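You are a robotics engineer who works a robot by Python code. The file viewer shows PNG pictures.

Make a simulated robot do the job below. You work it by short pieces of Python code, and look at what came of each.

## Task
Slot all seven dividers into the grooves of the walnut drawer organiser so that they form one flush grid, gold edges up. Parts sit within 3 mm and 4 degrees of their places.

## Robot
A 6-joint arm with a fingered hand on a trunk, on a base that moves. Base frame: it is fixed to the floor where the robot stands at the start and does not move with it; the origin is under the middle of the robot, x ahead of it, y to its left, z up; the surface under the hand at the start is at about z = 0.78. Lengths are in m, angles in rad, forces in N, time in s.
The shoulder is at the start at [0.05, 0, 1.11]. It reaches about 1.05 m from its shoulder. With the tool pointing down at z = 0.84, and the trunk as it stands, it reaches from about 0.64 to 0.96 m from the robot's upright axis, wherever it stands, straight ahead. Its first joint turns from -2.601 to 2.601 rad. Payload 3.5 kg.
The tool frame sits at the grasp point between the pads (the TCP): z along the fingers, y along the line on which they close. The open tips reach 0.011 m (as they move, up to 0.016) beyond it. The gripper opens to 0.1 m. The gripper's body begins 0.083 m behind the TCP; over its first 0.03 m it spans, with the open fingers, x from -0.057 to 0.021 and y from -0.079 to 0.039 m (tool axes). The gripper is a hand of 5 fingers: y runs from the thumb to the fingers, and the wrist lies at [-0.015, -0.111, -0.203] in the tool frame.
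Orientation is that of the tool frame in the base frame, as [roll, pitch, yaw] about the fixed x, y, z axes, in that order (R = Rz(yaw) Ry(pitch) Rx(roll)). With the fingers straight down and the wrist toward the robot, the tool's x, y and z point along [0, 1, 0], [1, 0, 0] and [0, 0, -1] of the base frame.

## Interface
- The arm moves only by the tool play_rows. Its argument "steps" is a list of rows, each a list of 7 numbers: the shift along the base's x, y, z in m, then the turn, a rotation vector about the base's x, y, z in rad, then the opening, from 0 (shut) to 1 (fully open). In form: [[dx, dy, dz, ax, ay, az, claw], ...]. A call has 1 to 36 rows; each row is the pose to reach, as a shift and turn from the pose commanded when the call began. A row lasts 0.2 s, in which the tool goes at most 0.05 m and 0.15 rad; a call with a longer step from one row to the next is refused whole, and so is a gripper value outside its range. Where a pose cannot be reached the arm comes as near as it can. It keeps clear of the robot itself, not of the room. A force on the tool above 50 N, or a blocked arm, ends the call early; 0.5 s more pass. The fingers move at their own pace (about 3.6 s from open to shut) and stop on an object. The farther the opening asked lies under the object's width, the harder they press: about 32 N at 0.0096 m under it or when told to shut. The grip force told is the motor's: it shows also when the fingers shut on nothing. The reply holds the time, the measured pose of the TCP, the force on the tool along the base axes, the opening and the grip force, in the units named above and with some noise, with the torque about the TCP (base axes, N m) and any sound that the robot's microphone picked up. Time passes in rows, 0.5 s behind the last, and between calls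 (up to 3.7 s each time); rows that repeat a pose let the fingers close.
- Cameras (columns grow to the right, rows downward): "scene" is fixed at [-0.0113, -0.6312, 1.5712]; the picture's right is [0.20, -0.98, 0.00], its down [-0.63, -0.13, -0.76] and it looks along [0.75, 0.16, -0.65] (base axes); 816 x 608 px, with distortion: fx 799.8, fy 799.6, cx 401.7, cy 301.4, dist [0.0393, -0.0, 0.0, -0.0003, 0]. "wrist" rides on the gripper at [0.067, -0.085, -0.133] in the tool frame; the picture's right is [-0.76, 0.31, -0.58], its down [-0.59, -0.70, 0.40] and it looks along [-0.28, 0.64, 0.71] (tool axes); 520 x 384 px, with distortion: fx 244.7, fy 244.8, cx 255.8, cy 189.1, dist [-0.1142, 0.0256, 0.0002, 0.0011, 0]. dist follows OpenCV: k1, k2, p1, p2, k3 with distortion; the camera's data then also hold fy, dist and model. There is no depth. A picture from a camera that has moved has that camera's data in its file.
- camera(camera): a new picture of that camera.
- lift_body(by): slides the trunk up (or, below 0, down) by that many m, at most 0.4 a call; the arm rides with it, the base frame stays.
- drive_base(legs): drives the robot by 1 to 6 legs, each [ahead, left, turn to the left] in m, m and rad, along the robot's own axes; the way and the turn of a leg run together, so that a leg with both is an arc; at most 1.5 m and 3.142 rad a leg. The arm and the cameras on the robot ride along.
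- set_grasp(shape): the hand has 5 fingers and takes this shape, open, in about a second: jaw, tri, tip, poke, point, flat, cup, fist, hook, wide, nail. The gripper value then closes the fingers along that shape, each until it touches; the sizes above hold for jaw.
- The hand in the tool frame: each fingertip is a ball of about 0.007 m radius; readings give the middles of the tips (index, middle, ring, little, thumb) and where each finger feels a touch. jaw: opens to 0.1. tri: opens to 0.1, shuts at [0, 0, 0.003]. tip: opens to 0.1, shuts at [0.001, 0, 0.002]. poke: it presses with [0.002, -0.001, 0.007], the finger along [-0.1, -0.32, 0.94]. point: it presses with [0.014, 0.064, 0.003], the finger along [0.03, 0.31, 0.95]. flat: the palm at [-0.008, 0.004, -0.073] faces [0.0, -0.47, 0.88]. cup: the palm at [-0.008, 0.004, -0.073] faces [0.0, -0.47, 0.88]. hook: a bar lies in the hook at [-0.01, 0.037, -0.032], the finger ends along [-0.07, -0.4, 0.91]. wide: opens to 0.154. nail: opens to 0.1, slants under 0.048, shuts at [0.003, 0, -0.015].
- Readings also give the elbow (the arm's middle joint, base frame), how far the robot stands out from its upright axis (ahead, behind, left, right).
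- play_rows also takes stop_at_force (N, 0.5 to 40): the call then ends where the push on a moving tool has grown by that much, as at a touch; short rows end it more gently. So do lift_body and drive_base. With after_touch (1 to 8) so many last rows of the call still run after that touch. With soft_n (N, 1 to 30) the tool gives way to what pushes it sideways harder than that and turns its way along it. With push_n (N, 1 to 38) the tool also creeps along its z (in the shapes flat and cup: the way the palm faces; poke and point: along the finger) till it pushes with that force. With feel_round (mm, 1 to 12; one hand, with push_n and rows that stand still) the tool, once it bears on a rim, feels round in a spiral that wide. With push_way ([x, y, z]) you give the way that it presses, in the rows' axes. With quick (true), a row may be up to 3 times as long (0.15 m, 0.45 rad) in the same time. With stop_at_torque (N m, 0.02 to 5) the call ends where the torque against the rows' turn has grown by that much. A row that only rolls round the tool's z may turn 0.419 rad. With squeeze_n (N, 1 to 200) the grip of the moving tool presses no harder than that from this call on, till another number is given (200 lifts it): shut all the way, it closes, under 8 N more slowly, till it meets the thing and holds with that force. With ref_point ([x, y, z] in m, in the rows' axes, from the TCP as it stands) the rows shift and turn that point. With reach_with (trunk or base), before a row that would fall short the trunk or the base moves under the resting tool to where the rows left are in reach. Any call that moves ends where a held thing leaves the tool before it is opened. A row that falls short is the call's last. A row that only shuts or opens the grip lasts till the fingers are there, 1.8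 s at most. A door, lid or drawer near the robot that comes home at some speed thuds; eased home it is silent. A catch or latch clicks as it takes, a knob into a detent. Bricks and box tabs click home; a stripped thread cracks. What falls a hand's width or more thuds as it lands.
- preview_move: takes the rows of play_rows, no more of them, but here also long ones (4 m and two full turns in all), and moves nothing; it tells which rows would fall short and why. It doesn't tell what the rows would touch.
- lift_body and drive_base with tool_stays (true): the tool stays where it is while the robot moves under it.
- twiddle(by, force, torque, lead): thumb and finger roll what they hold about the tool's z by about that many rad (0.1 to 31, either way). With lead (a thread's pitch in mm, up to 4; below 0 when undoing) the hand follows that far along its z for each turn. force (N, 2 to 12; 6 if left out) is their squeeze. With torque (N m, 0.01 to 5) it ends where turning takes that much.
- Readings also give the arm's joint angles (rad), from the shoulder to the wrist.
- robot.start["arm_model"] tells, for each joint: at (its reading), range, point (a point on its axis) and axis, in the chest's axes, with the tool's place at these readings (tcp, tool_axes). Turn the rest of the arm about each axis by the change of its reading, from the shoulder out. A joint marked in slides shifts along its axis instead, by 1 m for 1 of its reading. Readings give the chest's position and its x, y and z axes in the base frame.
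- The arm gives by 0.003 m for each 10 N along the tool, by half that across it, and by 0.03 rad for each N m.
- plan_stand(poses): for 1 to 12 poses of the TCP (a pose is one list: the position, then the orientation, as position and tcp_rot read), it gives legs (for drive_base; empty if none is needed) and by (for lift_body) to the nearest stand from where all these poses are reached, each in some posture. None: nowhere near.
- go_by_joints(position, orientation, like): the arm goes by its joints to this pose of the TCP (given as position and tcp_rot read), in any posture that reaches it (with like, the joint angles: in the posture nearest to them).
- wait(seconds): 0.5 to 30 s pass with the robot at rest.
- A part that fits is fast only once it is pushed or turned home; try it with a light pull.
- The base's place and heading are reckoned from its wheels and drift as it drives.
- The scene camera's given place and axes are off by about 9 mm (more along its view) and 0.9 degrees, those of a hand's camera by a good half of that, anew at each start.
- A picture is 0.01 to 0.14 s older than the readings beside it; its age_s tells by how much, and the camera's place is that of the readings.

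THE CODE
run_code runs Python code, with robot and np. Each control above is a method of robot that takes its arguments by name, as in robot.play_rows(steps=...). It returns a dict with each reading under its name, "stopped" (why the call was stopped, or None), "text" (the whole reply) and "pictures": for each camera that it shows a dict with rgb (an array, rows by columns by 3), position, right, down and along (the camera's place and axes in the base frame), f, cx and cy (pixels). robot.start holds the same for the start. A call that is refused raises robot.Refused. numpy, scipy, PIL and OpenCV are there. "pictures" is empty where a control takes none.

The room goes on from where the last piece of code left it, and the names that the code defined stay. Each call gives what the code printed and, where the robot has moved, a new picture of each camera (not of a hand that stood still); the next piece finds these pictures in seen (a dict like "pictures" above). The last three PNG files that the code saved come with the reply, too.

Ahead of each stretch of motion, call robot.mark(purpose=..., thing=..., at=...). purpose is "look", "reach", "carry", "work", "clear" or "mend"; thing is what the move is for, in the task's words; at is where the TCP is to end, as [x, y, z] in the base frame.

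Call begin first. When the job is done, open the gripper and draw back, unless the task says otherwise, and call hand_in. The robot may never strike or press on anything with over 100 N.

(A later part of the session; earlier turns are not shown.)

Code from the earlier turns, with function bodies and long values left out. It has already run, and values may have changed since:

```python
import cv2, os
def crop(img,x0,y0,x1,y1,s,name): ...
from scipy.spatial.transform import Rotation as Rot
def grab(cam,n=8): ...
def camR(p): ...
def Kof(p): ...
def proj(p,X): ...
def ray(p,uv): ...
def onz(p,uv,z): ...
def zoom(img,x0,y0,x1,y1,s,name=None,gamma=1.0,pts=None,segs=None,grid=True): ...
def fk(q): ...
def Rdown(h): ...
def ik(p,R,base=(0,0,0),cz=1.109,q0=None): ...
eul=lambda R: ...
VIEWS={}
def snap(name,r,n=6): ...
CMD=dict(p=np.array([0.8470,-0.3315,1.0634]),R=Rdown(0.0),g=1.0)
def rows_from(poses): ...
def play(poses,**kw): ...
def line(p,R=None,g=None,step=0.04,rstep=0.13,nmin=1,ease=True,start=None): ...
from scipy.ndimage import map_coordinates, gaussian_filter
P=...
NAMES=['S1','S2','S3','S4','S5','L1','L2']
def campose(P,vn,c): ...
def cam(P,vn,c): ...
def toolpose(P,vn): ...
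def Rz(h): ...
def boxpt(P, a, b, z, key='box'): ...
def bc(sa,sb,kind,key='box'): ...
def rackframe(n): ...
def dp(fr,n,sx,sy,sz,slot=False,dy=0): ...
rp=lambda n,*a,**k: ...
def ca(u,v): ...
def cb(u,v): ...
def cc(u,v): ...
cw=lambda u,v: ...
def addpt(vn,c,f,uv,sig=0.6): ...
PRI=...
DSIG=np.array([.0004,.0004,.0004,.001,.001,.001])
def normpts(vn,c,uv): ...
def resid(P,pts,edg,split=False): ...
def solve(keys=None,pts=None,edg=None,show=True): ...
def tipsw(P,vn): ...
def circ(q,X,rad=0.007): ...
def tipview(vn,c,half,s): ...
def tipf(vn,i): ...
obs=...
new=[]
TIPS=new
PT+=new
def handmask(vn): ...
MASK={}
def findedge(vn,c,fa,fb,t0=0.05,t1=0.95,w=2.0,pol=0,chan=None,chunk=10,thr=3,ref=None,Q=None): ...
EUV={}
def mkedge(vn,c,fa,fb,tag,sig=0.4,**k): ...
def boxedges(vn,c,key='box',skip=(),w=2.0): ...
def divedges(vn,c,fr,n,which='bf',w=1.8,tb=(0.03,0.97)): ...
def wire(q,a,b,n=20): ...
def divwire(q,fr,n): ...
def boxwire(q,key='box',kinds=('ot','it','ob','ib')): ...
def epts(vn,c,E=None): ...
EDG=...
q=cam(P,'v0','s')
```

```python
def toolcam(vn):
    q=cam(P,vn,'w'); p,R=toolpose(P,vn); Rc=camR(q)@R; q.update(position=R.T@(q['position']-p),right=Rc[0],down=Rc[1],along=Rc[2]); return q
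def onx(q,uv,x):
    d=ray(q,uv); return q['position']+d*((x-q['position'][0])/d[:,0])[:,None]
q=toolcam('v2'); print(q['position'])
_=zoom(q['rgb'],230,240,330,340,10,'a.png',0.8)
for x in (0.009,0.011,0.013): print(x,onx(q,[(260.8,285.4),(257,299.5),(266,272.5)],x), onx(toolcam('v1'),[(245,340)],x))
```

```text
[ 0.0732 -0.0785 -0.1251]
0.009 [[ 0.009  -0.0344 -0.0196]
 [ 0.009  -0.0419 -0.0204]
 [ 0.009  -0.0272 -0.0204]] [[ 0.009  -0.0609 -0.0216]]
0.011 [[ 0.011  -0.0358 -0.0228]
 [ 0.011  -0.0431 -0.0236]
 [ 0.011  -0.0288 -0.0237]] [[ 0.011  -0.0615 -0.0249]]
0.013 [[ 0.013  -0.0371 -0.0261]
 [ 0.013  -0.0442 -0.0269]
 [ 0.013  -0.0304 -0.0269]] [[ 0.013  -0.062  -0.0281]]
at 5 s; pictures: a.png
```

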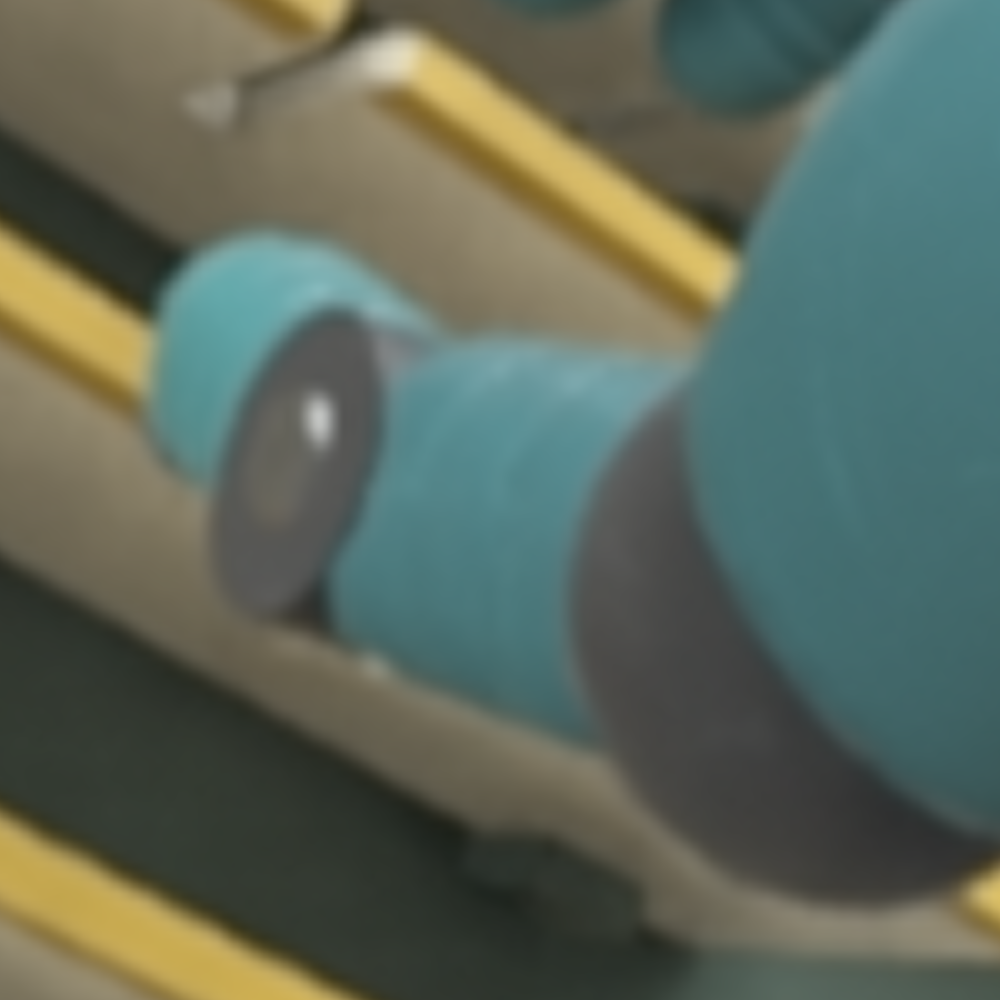

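```python
def grasp_pose(n,off,depth):
    o,R=rackframe(n)(P); return o+R@np.array([0,off,-depth]),Rdown(P['r'+n][2])
gp,gR=grasp_pose('S5',0.016,0.010); print(gp)
bias=np.array([0.001,-0.0005,0])
robot.mark(purpose='reach',thing='short divider with slots on top',at=list(gp))
p1=gp-bias+[0,0,0.032]
ps=line(p1,gR,0.15,step=0.012,ease=False); ps+=line(gp-bias,gR,0.15,step=0.008,ease=False,start=ps[-1])
r=play(ps,stop_at_force=5); print(r['text']); v=snap('v3',r); P['dv3']=np.zeros(6)
p,R=toolpose(P,'v3'); print(p,eul(R),eul(gR))
q=cam(P,'v3','w'); _=zoom(q['rgb'],0,0,440,384,3.2,'a.png',0.8,None,sum([divwire(q,rackframe(n),n) for n in NAMES[3:]],[]))
```

```text
[ 0.6978 -0.6678  0.835 ]
time_s: 8.4
position: [0.697, -0.6689, 0.8332]
tcp_rot: [3.141, 0.004, 1.335]
ft_force: [0.0, -0.4, 0.1]
torque: [-0.01, 0.01, -0.03]
finger_gap: 0.0153
gripper_force: 0.1
shape: jaw
fingertips: [[0.0061, 0.0141, 0.0042], [-0.011, 0.0146, 0.0039], [-0.0269, 0.0154, 0.0007], [-0.0418, 0.0169, -0.0115], [-0.0003, -0.0148, 0.003]]
joint angles: [0.902, 1.461, 0.0, 0.182, 0.463, -0.977, -0.836]
elbow: [0.5252, -0.5788, 1.0474]
joints allow a turn about the tool's z of: [2.793, -1.396]
trunk travel left (down, up): [-0.605, 0.105]
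robot x, y, heading: [0.1317, -0.1419, -0.0]
stands out: [0.617, 0.318, 0.31, 0.593]
chest position: [0.1297, -0.1405, 1.1104]
chest axes: [[1.0, -0.0016, 0.0009], [0.0016, 1.0, 0.0005], [-0.0009, -0.0005, 1.0]]
[ 0.698  -0.6697  0.8335] [-3.1411  0.003   1.3356] [3.1416 0.     1.3323]
at 8 s; pictures: scene, wrist, a.png
```

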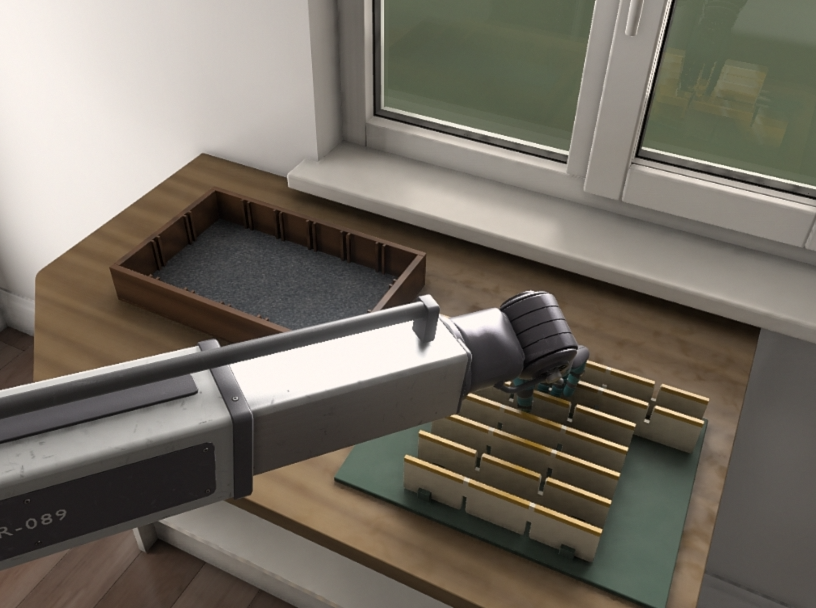

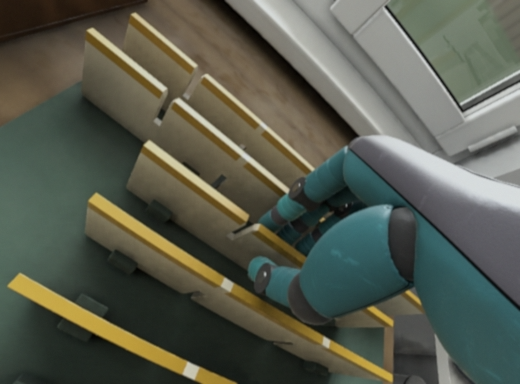

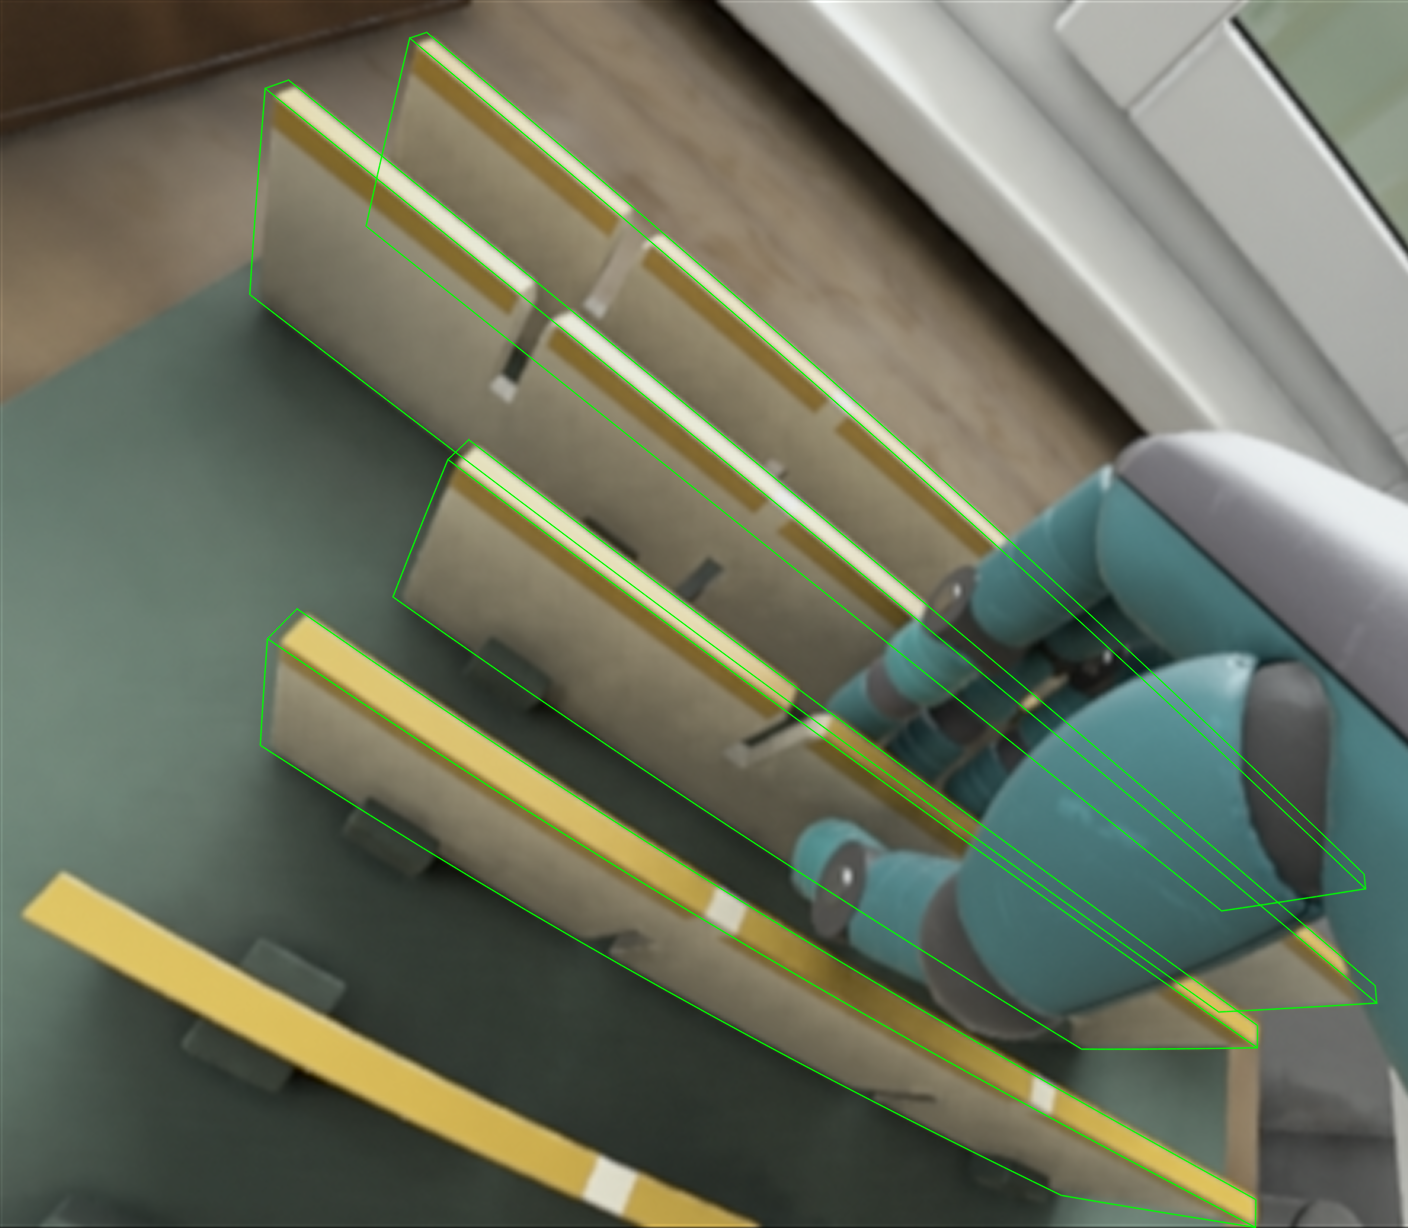

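```python
c3=lambda u,v:(u/3.2,v/3.2)
new=[]
for n,sy,sl,uv in [('L2',1,0,(423,42)),('L1',1,0,(285,90)),('S5',1,0,(466,454)),('S4',1,0,(293,629)),('S3',1,0,(43,892)),('S4',1,1,(726,911)),('S4',-1,1,(1042,1096)),('S3',1,1,(609,1185)),('S5',-1,0,(1259,1037))]:
    new.append(('v3','w',rp(n,0,sy,0,bool(sl)),np.array(c3(*uv)),.4 if sl else .6))
DSIG[:]=[.001,.001,.0007,.002,.002,.002]
solve(['dv3'],new,[]); PT+=new
for n in NAMES[2:]: EDG+=divedges('v3','w',rackframe(n),n,{'S3':'f','S4':'bful','S5':'bful','L1':'bfl','L2':'bf'}[n])
solve()
for vn in ('v1','v2','v3'):
    p,R=toolpose(P,vn); print(p,eul(R))
print([np.round(x*t[4],1) for x,t in zip(resid(P,new,[],True),new)])
o,Rd=rackframe('S5')(P); print(R.T@(o-p),R.T@Rd)
```

```text
rms 0.6684482311160821
dv3 [-0.0002  0.0012  0.001   0.0008  0.001   0.0013] +- [0.0002 0.0002 0.0002 0.0014 0.0016 0.0008]
rms 0.4651673081793779
scam [ 0.0058 -0.0033  0.0054  0.0065 -0.0163  0.0052] +- [0.003  0.0013 0.0026 0.0011 0.0029 0.0021]
wcam [-0.0072 -0.0056  0.0077  0.0002  0.0147  0.0063] +- [0.0006 0.0006 0.0009 0.0021 0.002  0.0026]
box [ 0.8821 -0.2712 -0.2722] +- [0.0014 0.0011 0.0033]
zt [0.7819] +- [0.0012]
bdim [0.1242 0.196  0.0613 0.0099 0.0048] +- [0.0004 0.0005 0.0003 0.0001 0.0004]
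ddim [0.1135 0.1854 0.0557 0.0055 0.0382 0.0624] +- [0.0003 0.0006 0.0003 0.     0.0002 0.0003]
zr [0.844] +- [0.001]
rS1 [ 0.5386 -0.6461 -0.2392] +- [0.0011 0.0011 0.0036]
rS2 [ 0.5775 -0.6557 -0.2397] +- [0.0011 0.0011 0.0038]
rS3 [ 0.6165 -0.6651 -0.2391] +- [0.0011 0.0009 0.0034]
rS4 [ 0.6554 -0.6745 -0.2396] +- [0.001  0.0009 0.0034]
rS5 [ 0.6942 -0.6839 -0.24  ] +- [0.0011 0.0009 0.0034]
rL1 [ 0.7331 -0.6934 -0.2395] +- [0.0011 0.0009 0.0034]
rL2 [ 0.7719 -0.7028 -0.2392] +- [0.0011 0.0009 0.0035]
dv0 [ 0.0006 -0.0013  0.0001 -0.      0.0001  0.0003] +- [0.0013 0.0013 0.0004 0.0009 0.0009 0.0017]
dv1 [-0.     -0.0005  0.0005  0.0003 -0.0011  0.001 ] +- [0.0009 0.0009 0.0005 0.0014 0.0015 0.0013]
dv2 [ 0.0001 -0.0002 -0.0007 -0.0006  0.001  -0.0009] +- [0.0007 0.0007 0.0004 0.0014 0.0013 0.0012]
dv3 [-0.0002  0.0008  0.0001  0.0009  0.0004  0.0002] +- [0.0007 0.0007 0.0005 0.0014 0.0013 0.0013]
[ 0.8467 -0.3319  1.0637] [3.1404 0.0002 1.5703]
[ 0.7048 -0.6563  0.8993] [-3.1413  0.0025  1.3362]
[ 0.6978 -0.6687  0.8334] [-3.1405  0.0022  1.3358]
[array([ 0.3, -0.2]), array([0.2, 0.5]), array([0.1, 0. ]), array([ 0.2, -0.5]), array([-0.6,  0.4]), array([ 0.3, -0.5]), array([ 0.8, -0.4]), array([0.5, 0.1]), array([-0.4, -0.5])]
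[-0.0156  0.0001 -0.0106] [[-0.005   1.     -0.0022]
 [ 1.      0.005  -0.0011]
 [-0.0011 -0.0022 -1.    ]]
at 8 s; pictures: none, as the robot has not moved
```

```python
r=play([(CMD['p'],CMD['R'],0.0)]*3,squeeze_n=20); print(r['text']); v=snap('v4',r); P['dv4']=np.zeros(6)
p,R=toolpose(P,'v4'); print(p,eul(R),eul(gR))
q=cam(P,'v4','w'); _=zoom(q['rgb'],0,0,440,384,3.2,'a.png',0.8,None,sum([divwire(q,rackframe(n),n) for n in NAMES[3:6]],[]))
```

```text
time_s: 10.2
position: [0.6969, -0.669, 0.8336]
tcp_rot: [3.141, 0.004, 1.337]
ft_force: [0.0, 0.6, -0.4]
mean force: [-0.14, 0.12, 0.04]
torque: [0.0, 0.0, 0.05]
finger_gap: 0.0
gripper_force: 19.8
shape: jaw
fingertips: [[0.0097, 0.0052, 0.0008], [-0.0108, 0.005, 0.0039], [-0.0264, 0.0063, -0.0008], [-0.0433, 0.0036, -0.0128], [-0.0011, -0.0091, 0.0033]]
touch: [[0.0105, 0.0007, 0.0022], [-0.0106, 0.0007, 0.005], [-0.0265, -0.0003, -0.0004], [-0.0416, -0.0006, -0.0102], [0.0006, -0.0039, 0.0036]]
joint angles: [0.902, 1.461, 0.0, 0.182, 0.463, -0.977, -0.838]
elbow: [0.5252, -0.5788, 1.0474]
joints allow a turn about the tool's z of: [2.793, -1.396]
trunk travel left (down, up): [-0.605, 0.105]
robot x, y, heading: [0.1317, -0.1419, -0.0]
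stands out: [0.609, 0.318, 0.31, 0.593]
chest position: [0.1296, -0.1405, 1.1104]
chest axes: [[1.0, -0.0016, 0.0009], [0.0016, 1.0, 0.0005], [-0.0009, -0.0005, 1.0]]
[ 0.6981 -0.6698  0.8339] [-3.1411  0.0039  1.3376] [3.1416 0.     1.3323]
at 10 s; pictures: scene, wrist, a.png
```

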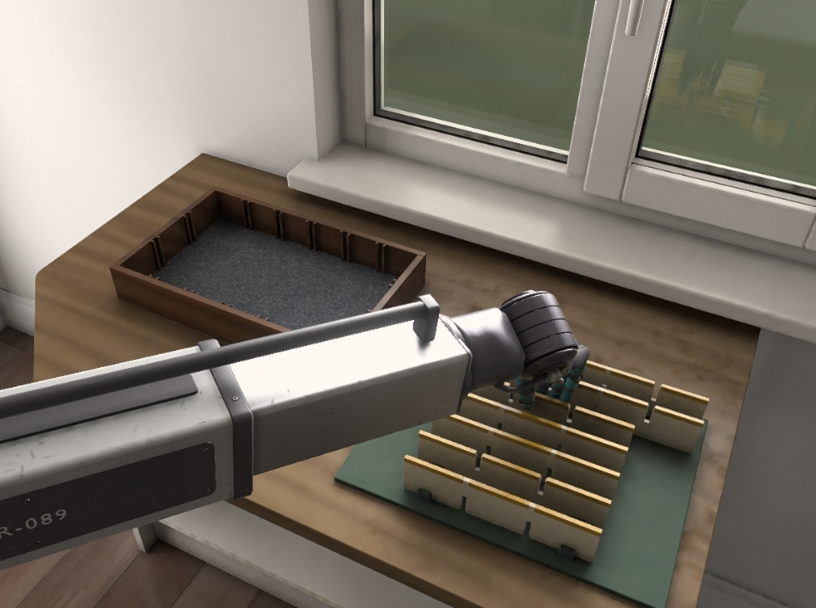

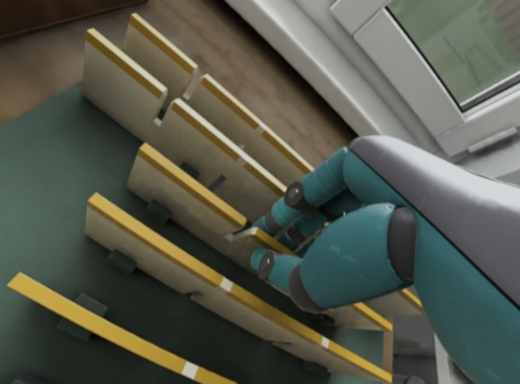

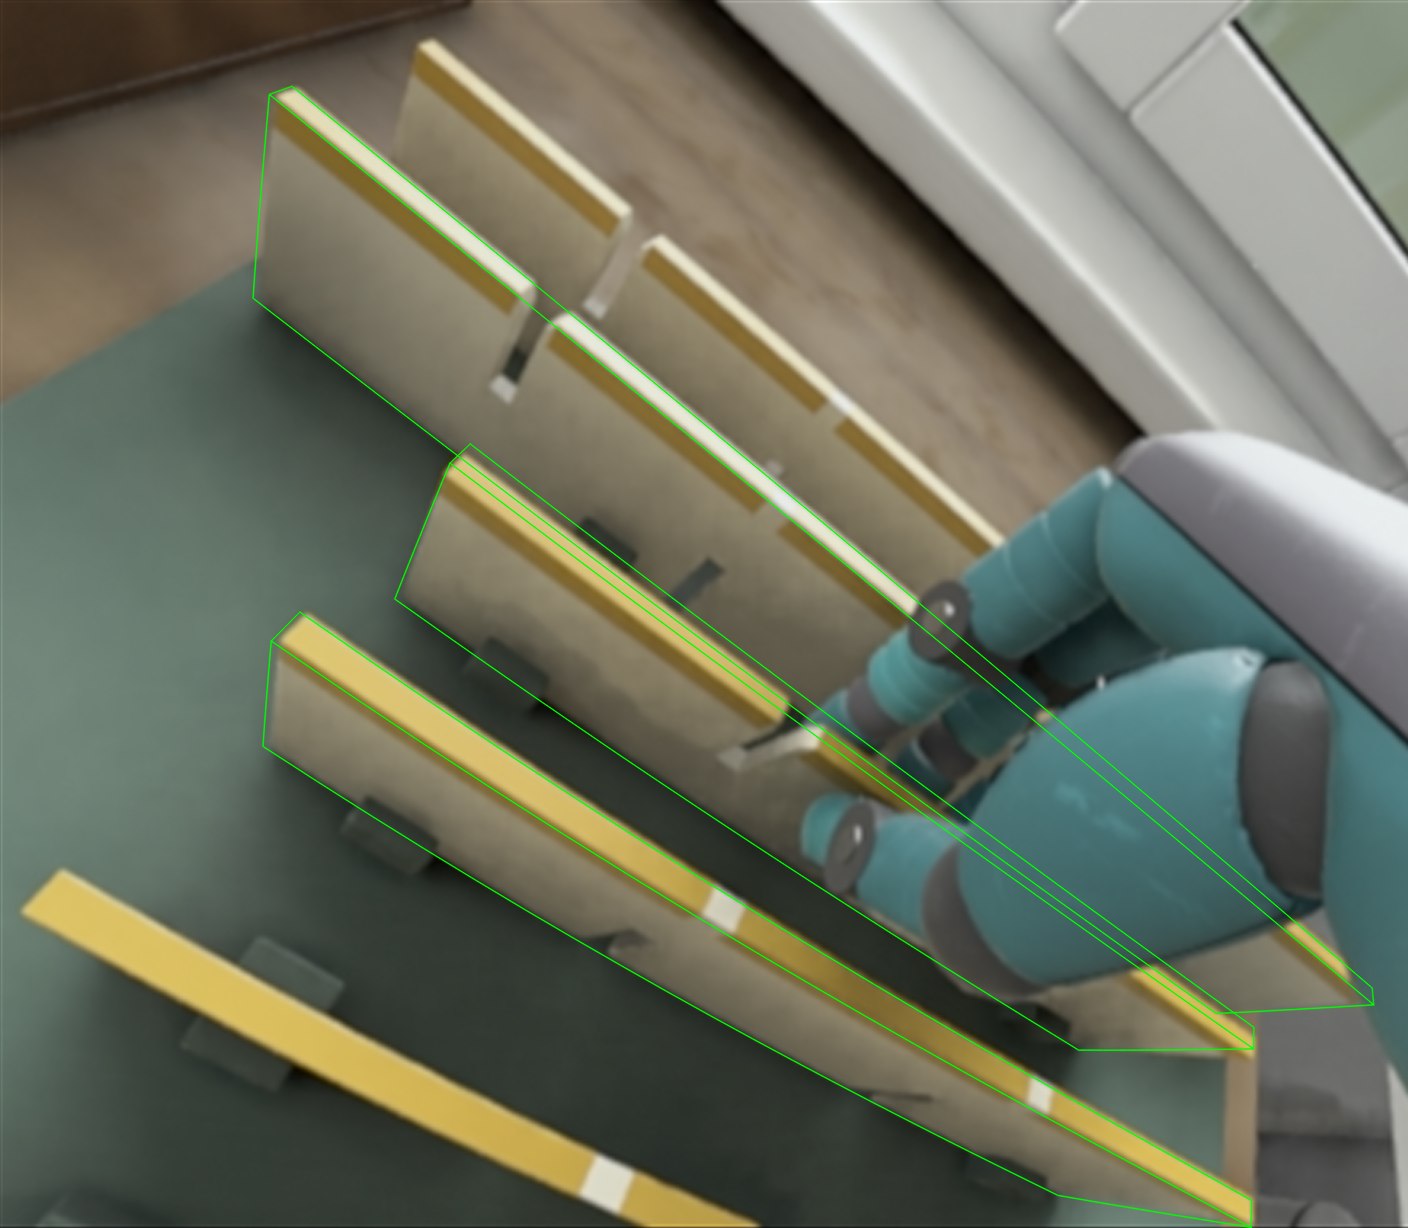

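```python
dest=boxpt(P,0,0.062,-0.01)
robot.mark(purpose='carry',thing='short divider with slots on top',at=list(dest))
r=play(line(CMD['p']+[0,0,0.085],nmin=7)); print(r['text']); v=snap('v5',r); P['dv5']=np.zeros(6)
RH0=np.array([[0,1,0],[1,0,0],[0,0,-1.]])
def heldframe(vn,key):
    def f(P):
        p,R=toolpose(P,vn); h=P[key]; return p+R@h[:3],R@Rot.from_rotvec(h[3:]).as_matrix()@RH0
    return f
P['h5']=np.array([-0.0156,-0.002,-0.0106,-0.03,0,0])
q=cam(P,'v5','w'); _=zoom(q['rgb'],80,100,440,384,4,'a.png',0.8,None,divwire(q,heldframe('v5','h5'),'S5'))
q=cam(P,'v5','s'); _=zoom(q['rgb'],440,270,680,440,6,'b.png',0.8,None,divwire(q,heldframe('v5','h5'),'S5'))
```

```text
time_s: 12.0
position: [0.6977, -0.6673, 0.9198]
tcp_rot: [3.141, 0.004, 1.335]
ft_force: [0.1, 0.9, 0.1]
torque: [0.02, 0.01, -0.01]
finger_gap: 0.0
gripper_force: 19.9
shape: jaw
fingertips: [[0.0094, 0.0046, 0.0031], [-0.0108, 0.005, 0.0039], [-0.0271, 0.005, 0.0005], [-0.0417, 0.0033, -0.0128], [0.0, -0.0089, 0.0048]]
touch: [[0.009, 0.0015, 0.0018], [-0.0113, 0.0005, 0.0038], [-0.0274, -0.0002, 0.0003], -, [-0.0002, -0.0057, 0.0024]]
joint angles: [0.901, 1.59, 0.0, 0.176, 0.429, -1.093, -0.77]
elbow: [0.5261, -0.5752, 1.1211]
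joints allow a turn about the tool's z of: [2.618, -1.571]
trunk travel left (down, up): [-0.605, 0.105]
robot x, y, heading: [0.1317, -0.1419, -0.0]
stands out: [0.609, 0.318, 0.31, 0.593]
chest position: [0.1297, -0.1405, 1.1104]
chest axes: [[1.0, -0.0016, 0.0009], [0.0016, 1.0, 0.0005], [-0.0009, -0.0005, 1.0]]
at 12 s; pictures: scene, wrist, a.png, b.png
```

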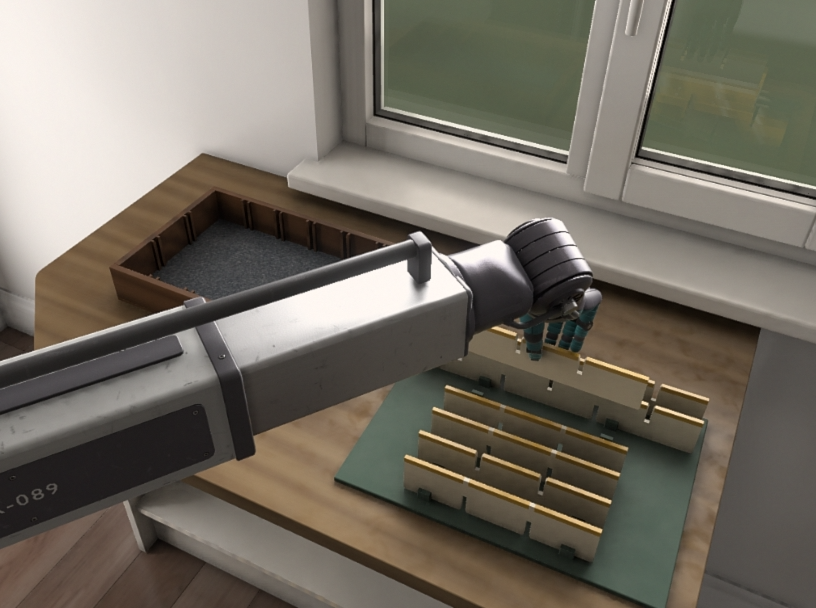

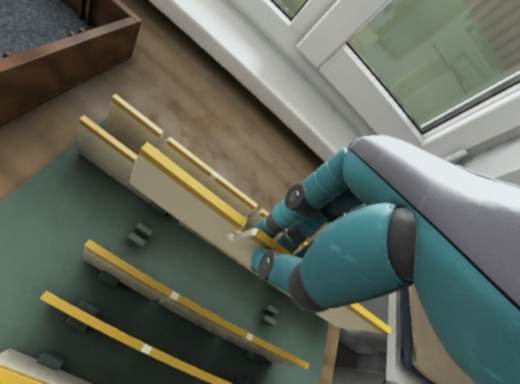

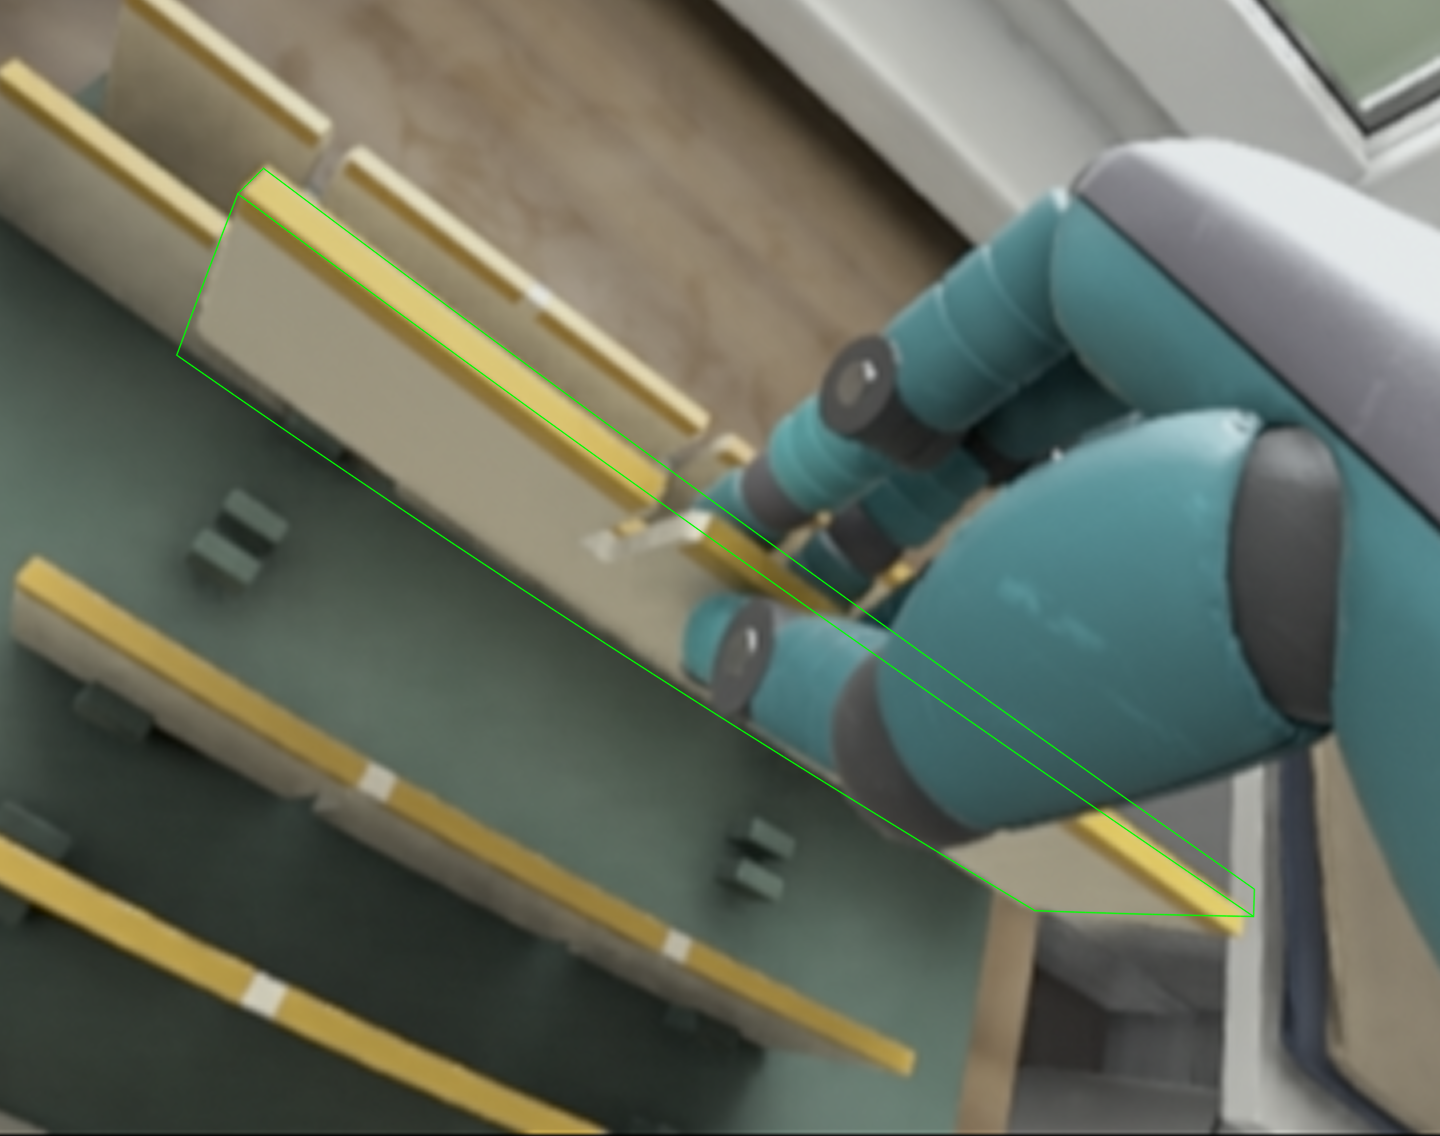

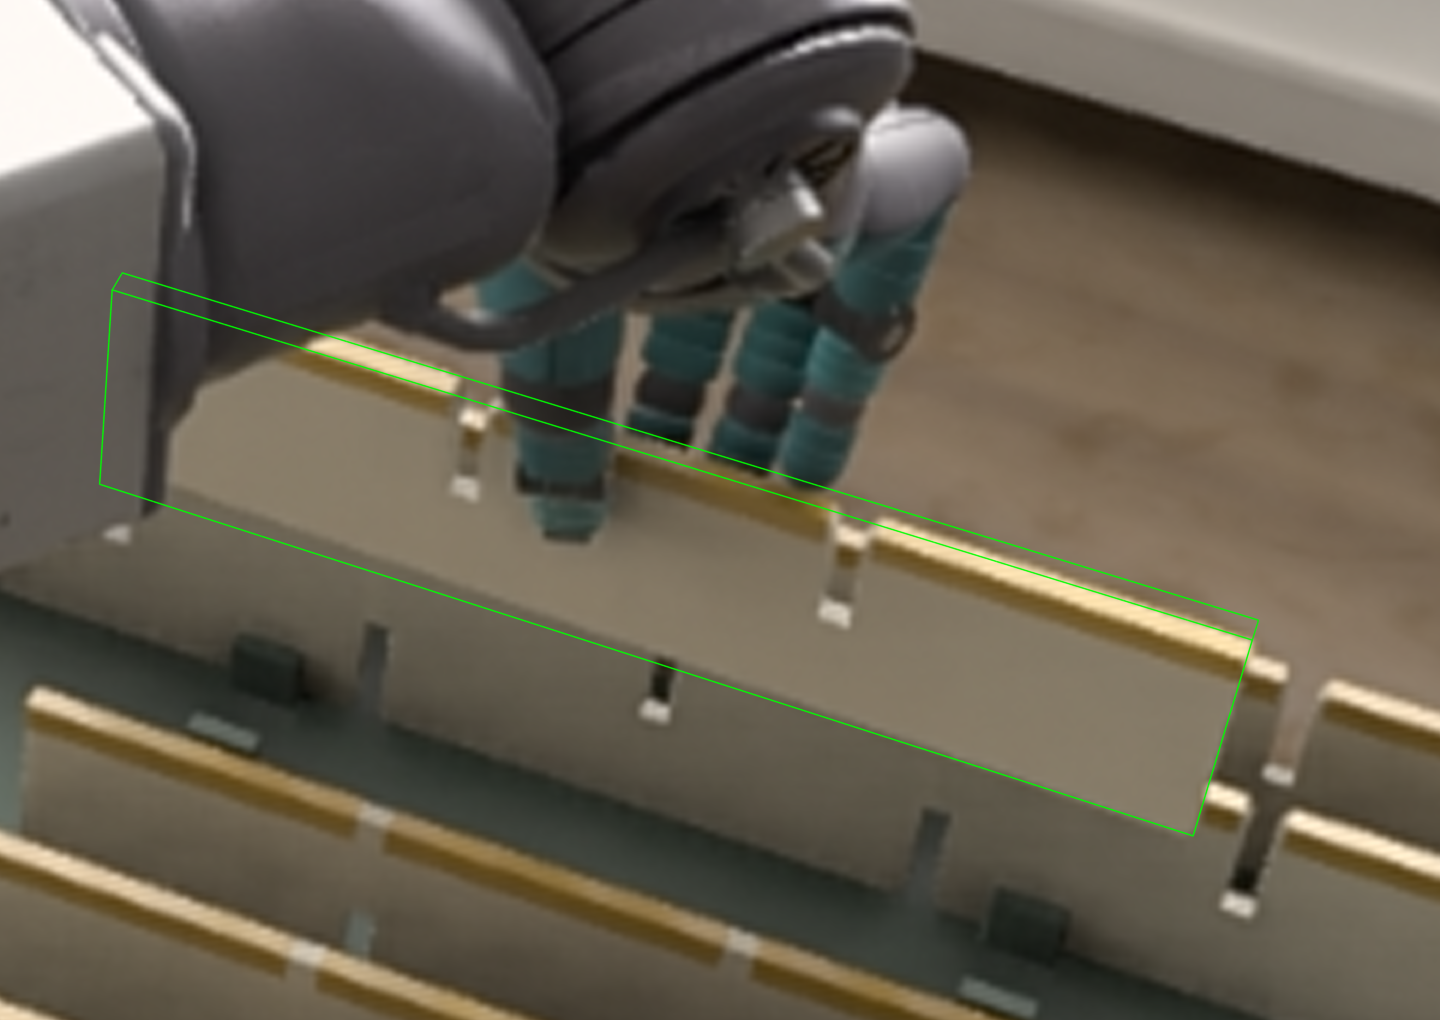

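```python
def silhouette(vn,c,fr,n,dil=4):
    q=cam(P,vn,c); m=np.zeros(q['rgb'].shape[:2],np.uint8); D=lambda *a:dp(fr,n,*a)(P)
    ys=np.linspace(-1,1,21)
    for y0,y1 in zip(ys[:-1],ys[1:]):
        X=np.array([D(sx,y,sz) for sx in(-1,1) for y in (y0,y1) for sz in (0,1)]); c_=(X-q['position'])@camR(q).T
        if (np.hypot(c_[:,0],c_[:,1])>2*c_[:,2]).any(): continue
        cv2.fillConvexPoly(m,cv2.convexHull(np.round(proj(q,X)).astype(np.int32)),1)
    return cv2.dilate(m,np.ones((2*dil+1,2*dil+1),np.uint8))
def handmask(vn):
    im=VIEWS[vn]['w']['rgb']; m=np.zeros(im.shape[:2],np.uint8); g=VIEWS[vn]['r']['finger_gap']
    lo=[(284,280),(290,305),(315,316),(412,287)] if g<0.006 else [(284,290),(290,322),(320,335),(412,295)]
    cv2.fillPoly(m,[np.array([(520,176),(460,168),(385,130),(350,133),(340,150),(320,235),(300,262)]+lo+[(430,345),(475,384),(520,384)])],1)
    q=cam(P,vn,'w'); T=proj(q,tipsw(P,vn))
    for t,b,w in [(T[0],(345,160),34),(T[1],(345,190),26),(T[2],(350,212),26),(T[4],(300,280 if g<0.006 else 297),36)]:
        cv2.line(m,tuple(int(x) for x in t),b,1,w)
    cv2.circle(m,(int(T[4][0]+3),int(T[4][1]+6)),20,1,-1)
    return m
def heldedges(vn,c,fr,n,w,which='bfulr'):
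    E=[]; pos,_=campose(P,vn,c); o,R=fr(P); s=np.sign((pos-o)@R[:,0]); D=lambda *a,**k:dp(fr,n,*a,**k); hl=P['ddim'][0 if n[0]=='S' else 1]
    for t0,t1 in ((.02,.5),(.5,.98)):
        if 'b' in which: E+=mkedge(vn,c,D(-s,1,0),D(-s,-1,0),'hback',.3,pol=1,ref=s*R[:,0],chan=[.8,.5,-.5],thr=6,w=w,t0=t0,t1=t1,chunk=7)
        if 'f' in which: E+=mkedge(vn,c,D(s,1,0),D(s,-1,0),'hfront',.3,pol=1,ref=-s*R[:,0],chan=[.5,.5,0],thr=4,w=min(w,2.5),t0=t0,t1=t1,chunk=7)
        if 'u' in which: E+=mkedge(vn,c,D(s,1,1),D(s,-1,1),'hbot',.3,pol=1,ref=R[:,2],thr=4,w=w,t0=t0,t1=t1,chunk=7)
    for ch,sy in (('l',1),('r',-1)):
        if ch in which:
            ss=-s if sy*((pos-o)@R[:,1])>hl else s
            E+=mkedge(vn,c,D(ss,sy,0),D(ss,sy,1),'hend'+ch,.3,pol=1,ref=-sy*R[:,1],thr=3,w=w,t0=.2,t1=.92,chunk=6)
            if c=='w': E+=mkedge(vn,c,D(1,sy,0),D(-1,sy,0),'htip'+ch,.4,pol=1,ref=-sy*R[:,1],chan=[.8,.5,-.5],thr=5,w=w,t0=.25,t1=.75)
    return E
def showheld(vn,key,n,E=None,sbox=None,extra=None):
    fr=heldframe(vn,key); q=cam(P,vn,'w')
    zoom(q['rgb'],*((80,100,440,384,4) if n[0]=='S' else (0,40,460,384,3.2)),'a.png',0.75,epts(vn,'w',E) if E else None,divwire(q,fr,n)+(extra(q) if extra else []))
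    q=cam(P,vn,'s'); W=divwire(q,fr,n); U=np.vstack(W); lo=np.floor(U.min(0))-35; hi=np.ceil(U.max(0))+35
    zoom(q['rgb'],*lo,*hi,int(min(1400/(hi[0]-lo[0]),1200/(hi[1]-lo[1]))),'b.png',0.7,epts(vn,'s',E) if E else None,W+(extra(q) if extra else []))
fr=heldframe('v5','h5'); c5=lambda u,v:np.array((80+u/4,100+v/4))
pts=[('v5','w',dp(fr,'S5',*a),c5(*uv),1) for a,uv in [((-1,1,0),(238,194)),((-1,1,1),(194,331)),((-1,-1,0),(1241,938)),((-1,-1,1),(1035,911))]]
solve(['h5'],pts,[])
MASK['v5','w']=handmask('v5')|silhouette('v5','w',fr,'S5')
for w in (3,1.8):
    Es=boxedges('v5','w',skip=('ib',),w=w)
    for n in ['S3','S4','L1','L2']: Es+=divedges('v5','w',rackframe(n),n,{'S3':'f','S4':'bful','L1':'bfl','L2':'bf'}[n],w=w)
    ps_=[('v5','w',rp(n,0,sy,0,True),c5(*uv),.4) for n,sy,uv in [('S4',1,(377,781)),('S4',-1,(677,944)),('S3',1,(263,995))]]
    solve(['dv5'],ps_,Es)
MASK['v5','w']=handmask('v5')
m=np.zeros((608,816),np.uint8); m[:,:480]=1; m[:330,:]=1; m[:363,515:582]=1; MASK['v5','s']=m
for w in (3,1.5):
    Eh=heldedges('v5','w',fr,'S5',w); solve(['h5'],[],Eh)
showheld('v5','h5','S5',Eh)
```

```text
rms 0.6833893131196576
h5 [-0.015  -0.0035 -0.0088 -0.114  -0.0058  0.0278] +- [0.0009 0.0009 0.0013 0.0134 0.0142 0.0079]
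rms 0.43363061661038216
dv5 [ 0.0002 -0.0009  0.0008  0.0007  0.0004 -0.0015] +- [0.0002 0.0003 0.0002 0.0011 0.001  0.0005]
rms 0.4121801220503215
dv5 [ 0.0002 -0.0009  0.0007  0.0008  0.0002 -0.0015] +- [0.0002 0.0003 0.0002 0.0011 0.001  0.0005]
rms 0.8842751486254604
h5 [-0.0147 -0.0033 -0.0088 -0.107   0.0002  0.0276] +- [0.0003 0.0003 0.0004 0.0025 0.0045 0.0025]
rms 0.798305650690302
h5 [-0.0147 -0.0033 -0.0088 -0.1073  0.0007  0.0273] +- [0.0003 0.0003 0.0004 0.0025 0.0045 0.0025]
at 12 s; pictures: a.png, b.png
```

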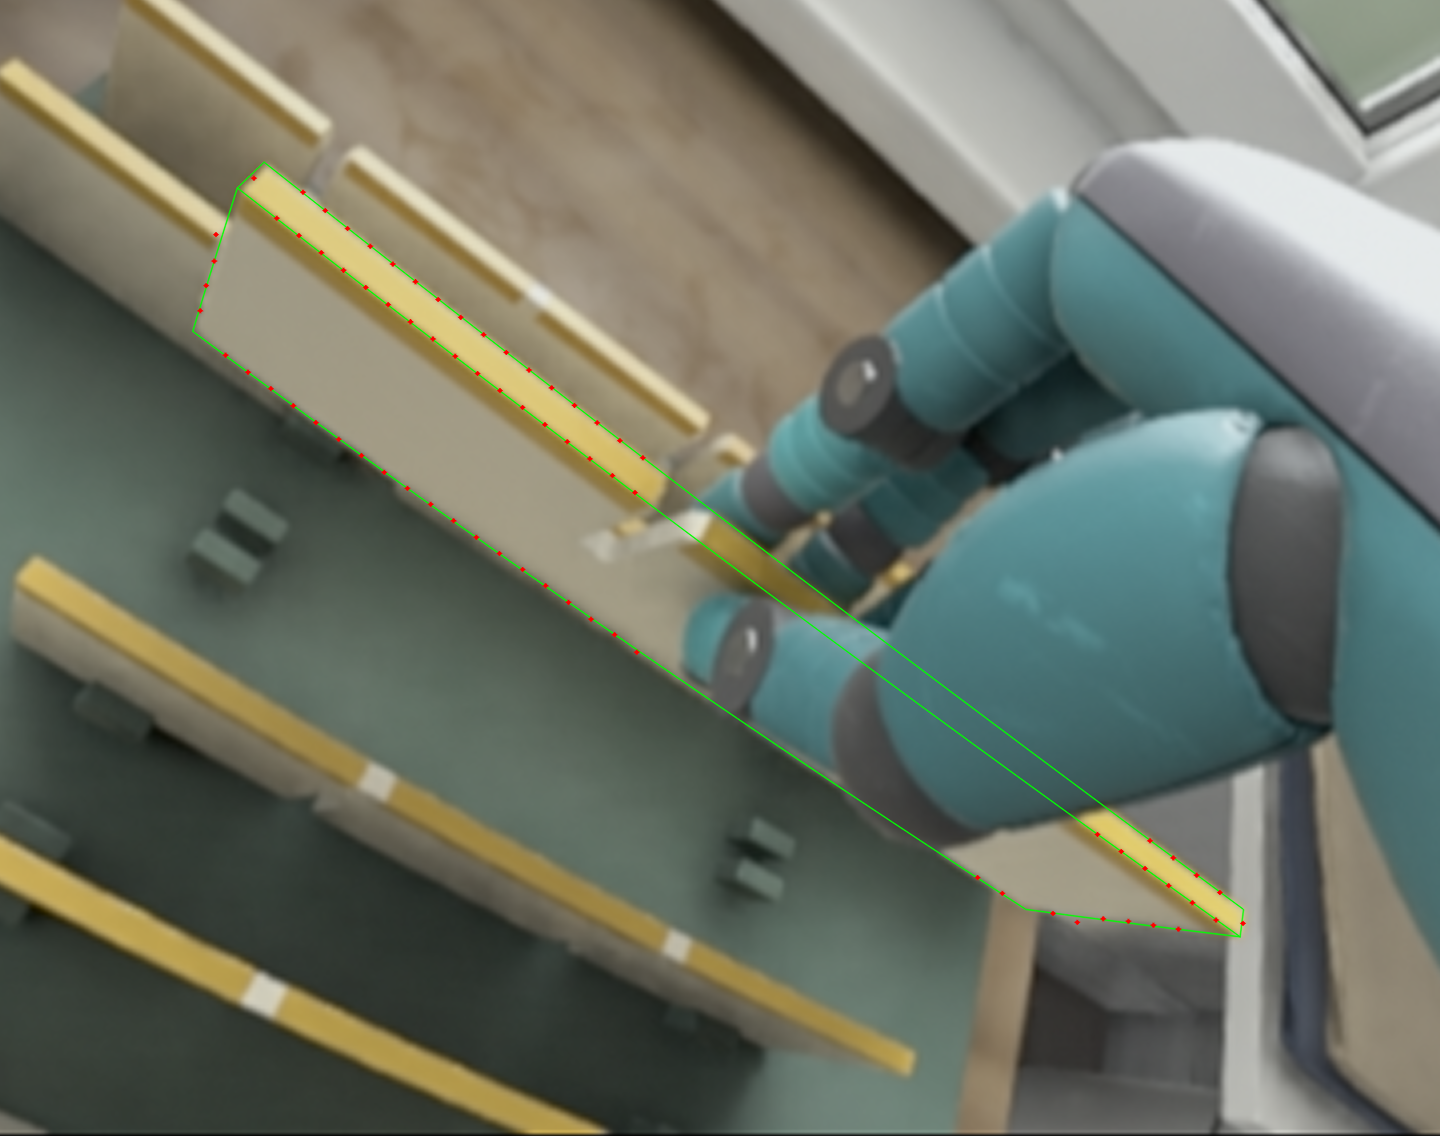

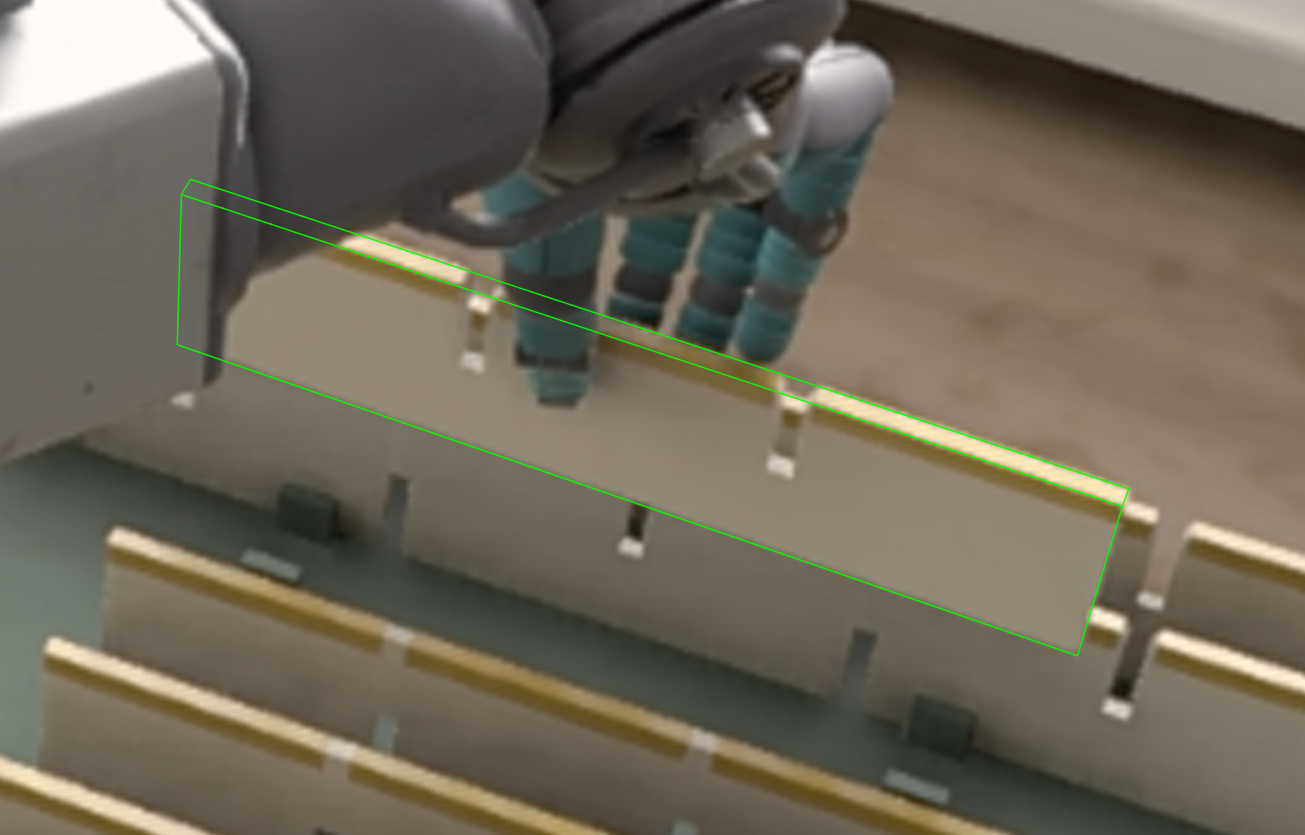

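```python
EDG+=Es+Eh; PT+=ps_
PITCH=0.0621; SLA=0.0381
def target(n,k,h,key='box'):
    """divider frame with its top h above the box rim"""
    if n[0]=='S': return boxpt(P,0,k*PITCH,h,key),Rz(P[key][2]-np.pi/2)
    return boxpt(P,k*SLA,0,h,key),Rz(P[key][2])
def tool_for(o,Rd,h):
    R=Rd@(Rot.from_rotvec(h[3:]).as_matrix()@RH0).T; return o-R@h[:3],R
def carry_path(p1,R1,zc,n=None,g=None,start=None):
    p0,R0,g0=(CMD['p'],CMD['R'],CMD['g']) if start is None else start
    ps=line(p1,R1,g,step=0.044,rstep=0.14,start=start); out=[]; N=len(ps)
    for i,(p,R,gg) in enumerate(ps):
        t=np.clip(((i+1)/N-0.65)/0.35,0,1); s=3*t*t-2*t**3
        t0=np.clip((i+1)/N/0.3,0,1); z0=p0[2]+(zc-p0[2])*t0
        out.append((np.array([p[0],p[1],z0+(p1[2]-z0)*s]),R,gg))
    return out
tp,tR=tool_for(*target('S5',1,0.0557+0.010),P['h5']); print(tp,eul(tR))
ps=carry_path(tp,tR,0.92); print(len(ps))
pv=robot.preview_move(steps=rows_from(ps))['text']; print(pv)
if pv.startswith('every row'):
    r=play(ps); print(r['text']); v=snap('v6',r); P['dv6']=np.zeros(6); P['h6']=P['h5'].copy()
    showheld('v6','h6','S5',extra=lambda q:boxwire(q,kinds=('ot','it')))
```

```text
[ 0.9125 -0.2172  0.8998] [-3.0343 -0.0008 -0.245 ]
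18
every row is in reach
fingertips at the last pose, as now bent (base frame): [[0.921, -0.225, 0.896], [0.902, -0.22, 0.894], [0.885, -0.216, 0.898], [0.871, -0.213, 0.911], [0.916, -0.209, 0.896]]
time_s: 16.2
position: [0.9155, -0.2161, 0.899]
tcp_rot: [-3.036, 0.003, -0.24]
ft_force: [0.6, 0.0, 0.2]
torque: [-0.03, -0.02, 0.01]
finger_gap: 0.0
gripper_force: 20.5
shape: jaw
fingertips: [[0.0041, 0.0052, 0.0018], [-0.0115, 0.0043, 0.0043], [-0.027, 0.0029, -0.0006], [-0.0417, 0.0033, -0.0128], [-0.0018, -0.0088, 0.0031]]
touch: [[0.0051, 0.002, 0.0014], [-0.0105, 0.0003, 0.0043], [-0.0254, -0.0024, -0.0001], -, [-0.0027, -0.0041, 0.0023]]
joint angles: [-0.019, 1.574, 0.0, 0.262, -0.525, -1.709, 1.789]
elbow: [0.8247, -0.1317, 1.1129]
joints allow a turn about the tool's z of: [0.524, -3.84]
trunk travel left (down, up): [-0.605, 0.105]
robot x, y, heading: [0.1317, -0.1419, -0.0]
stands out: [0.89, 0.317, 0.31, 0.31]
chest position: [0.1307, -0.1386, 1.1091]
chest axes: [[1.0, -0.0016, 0.0002], [0.0016, 1.0, -0.0006], [-0.0002, 0.0006, 1.0]]
at 16 s; pictures: scene, wrist, a.png, b.png
```

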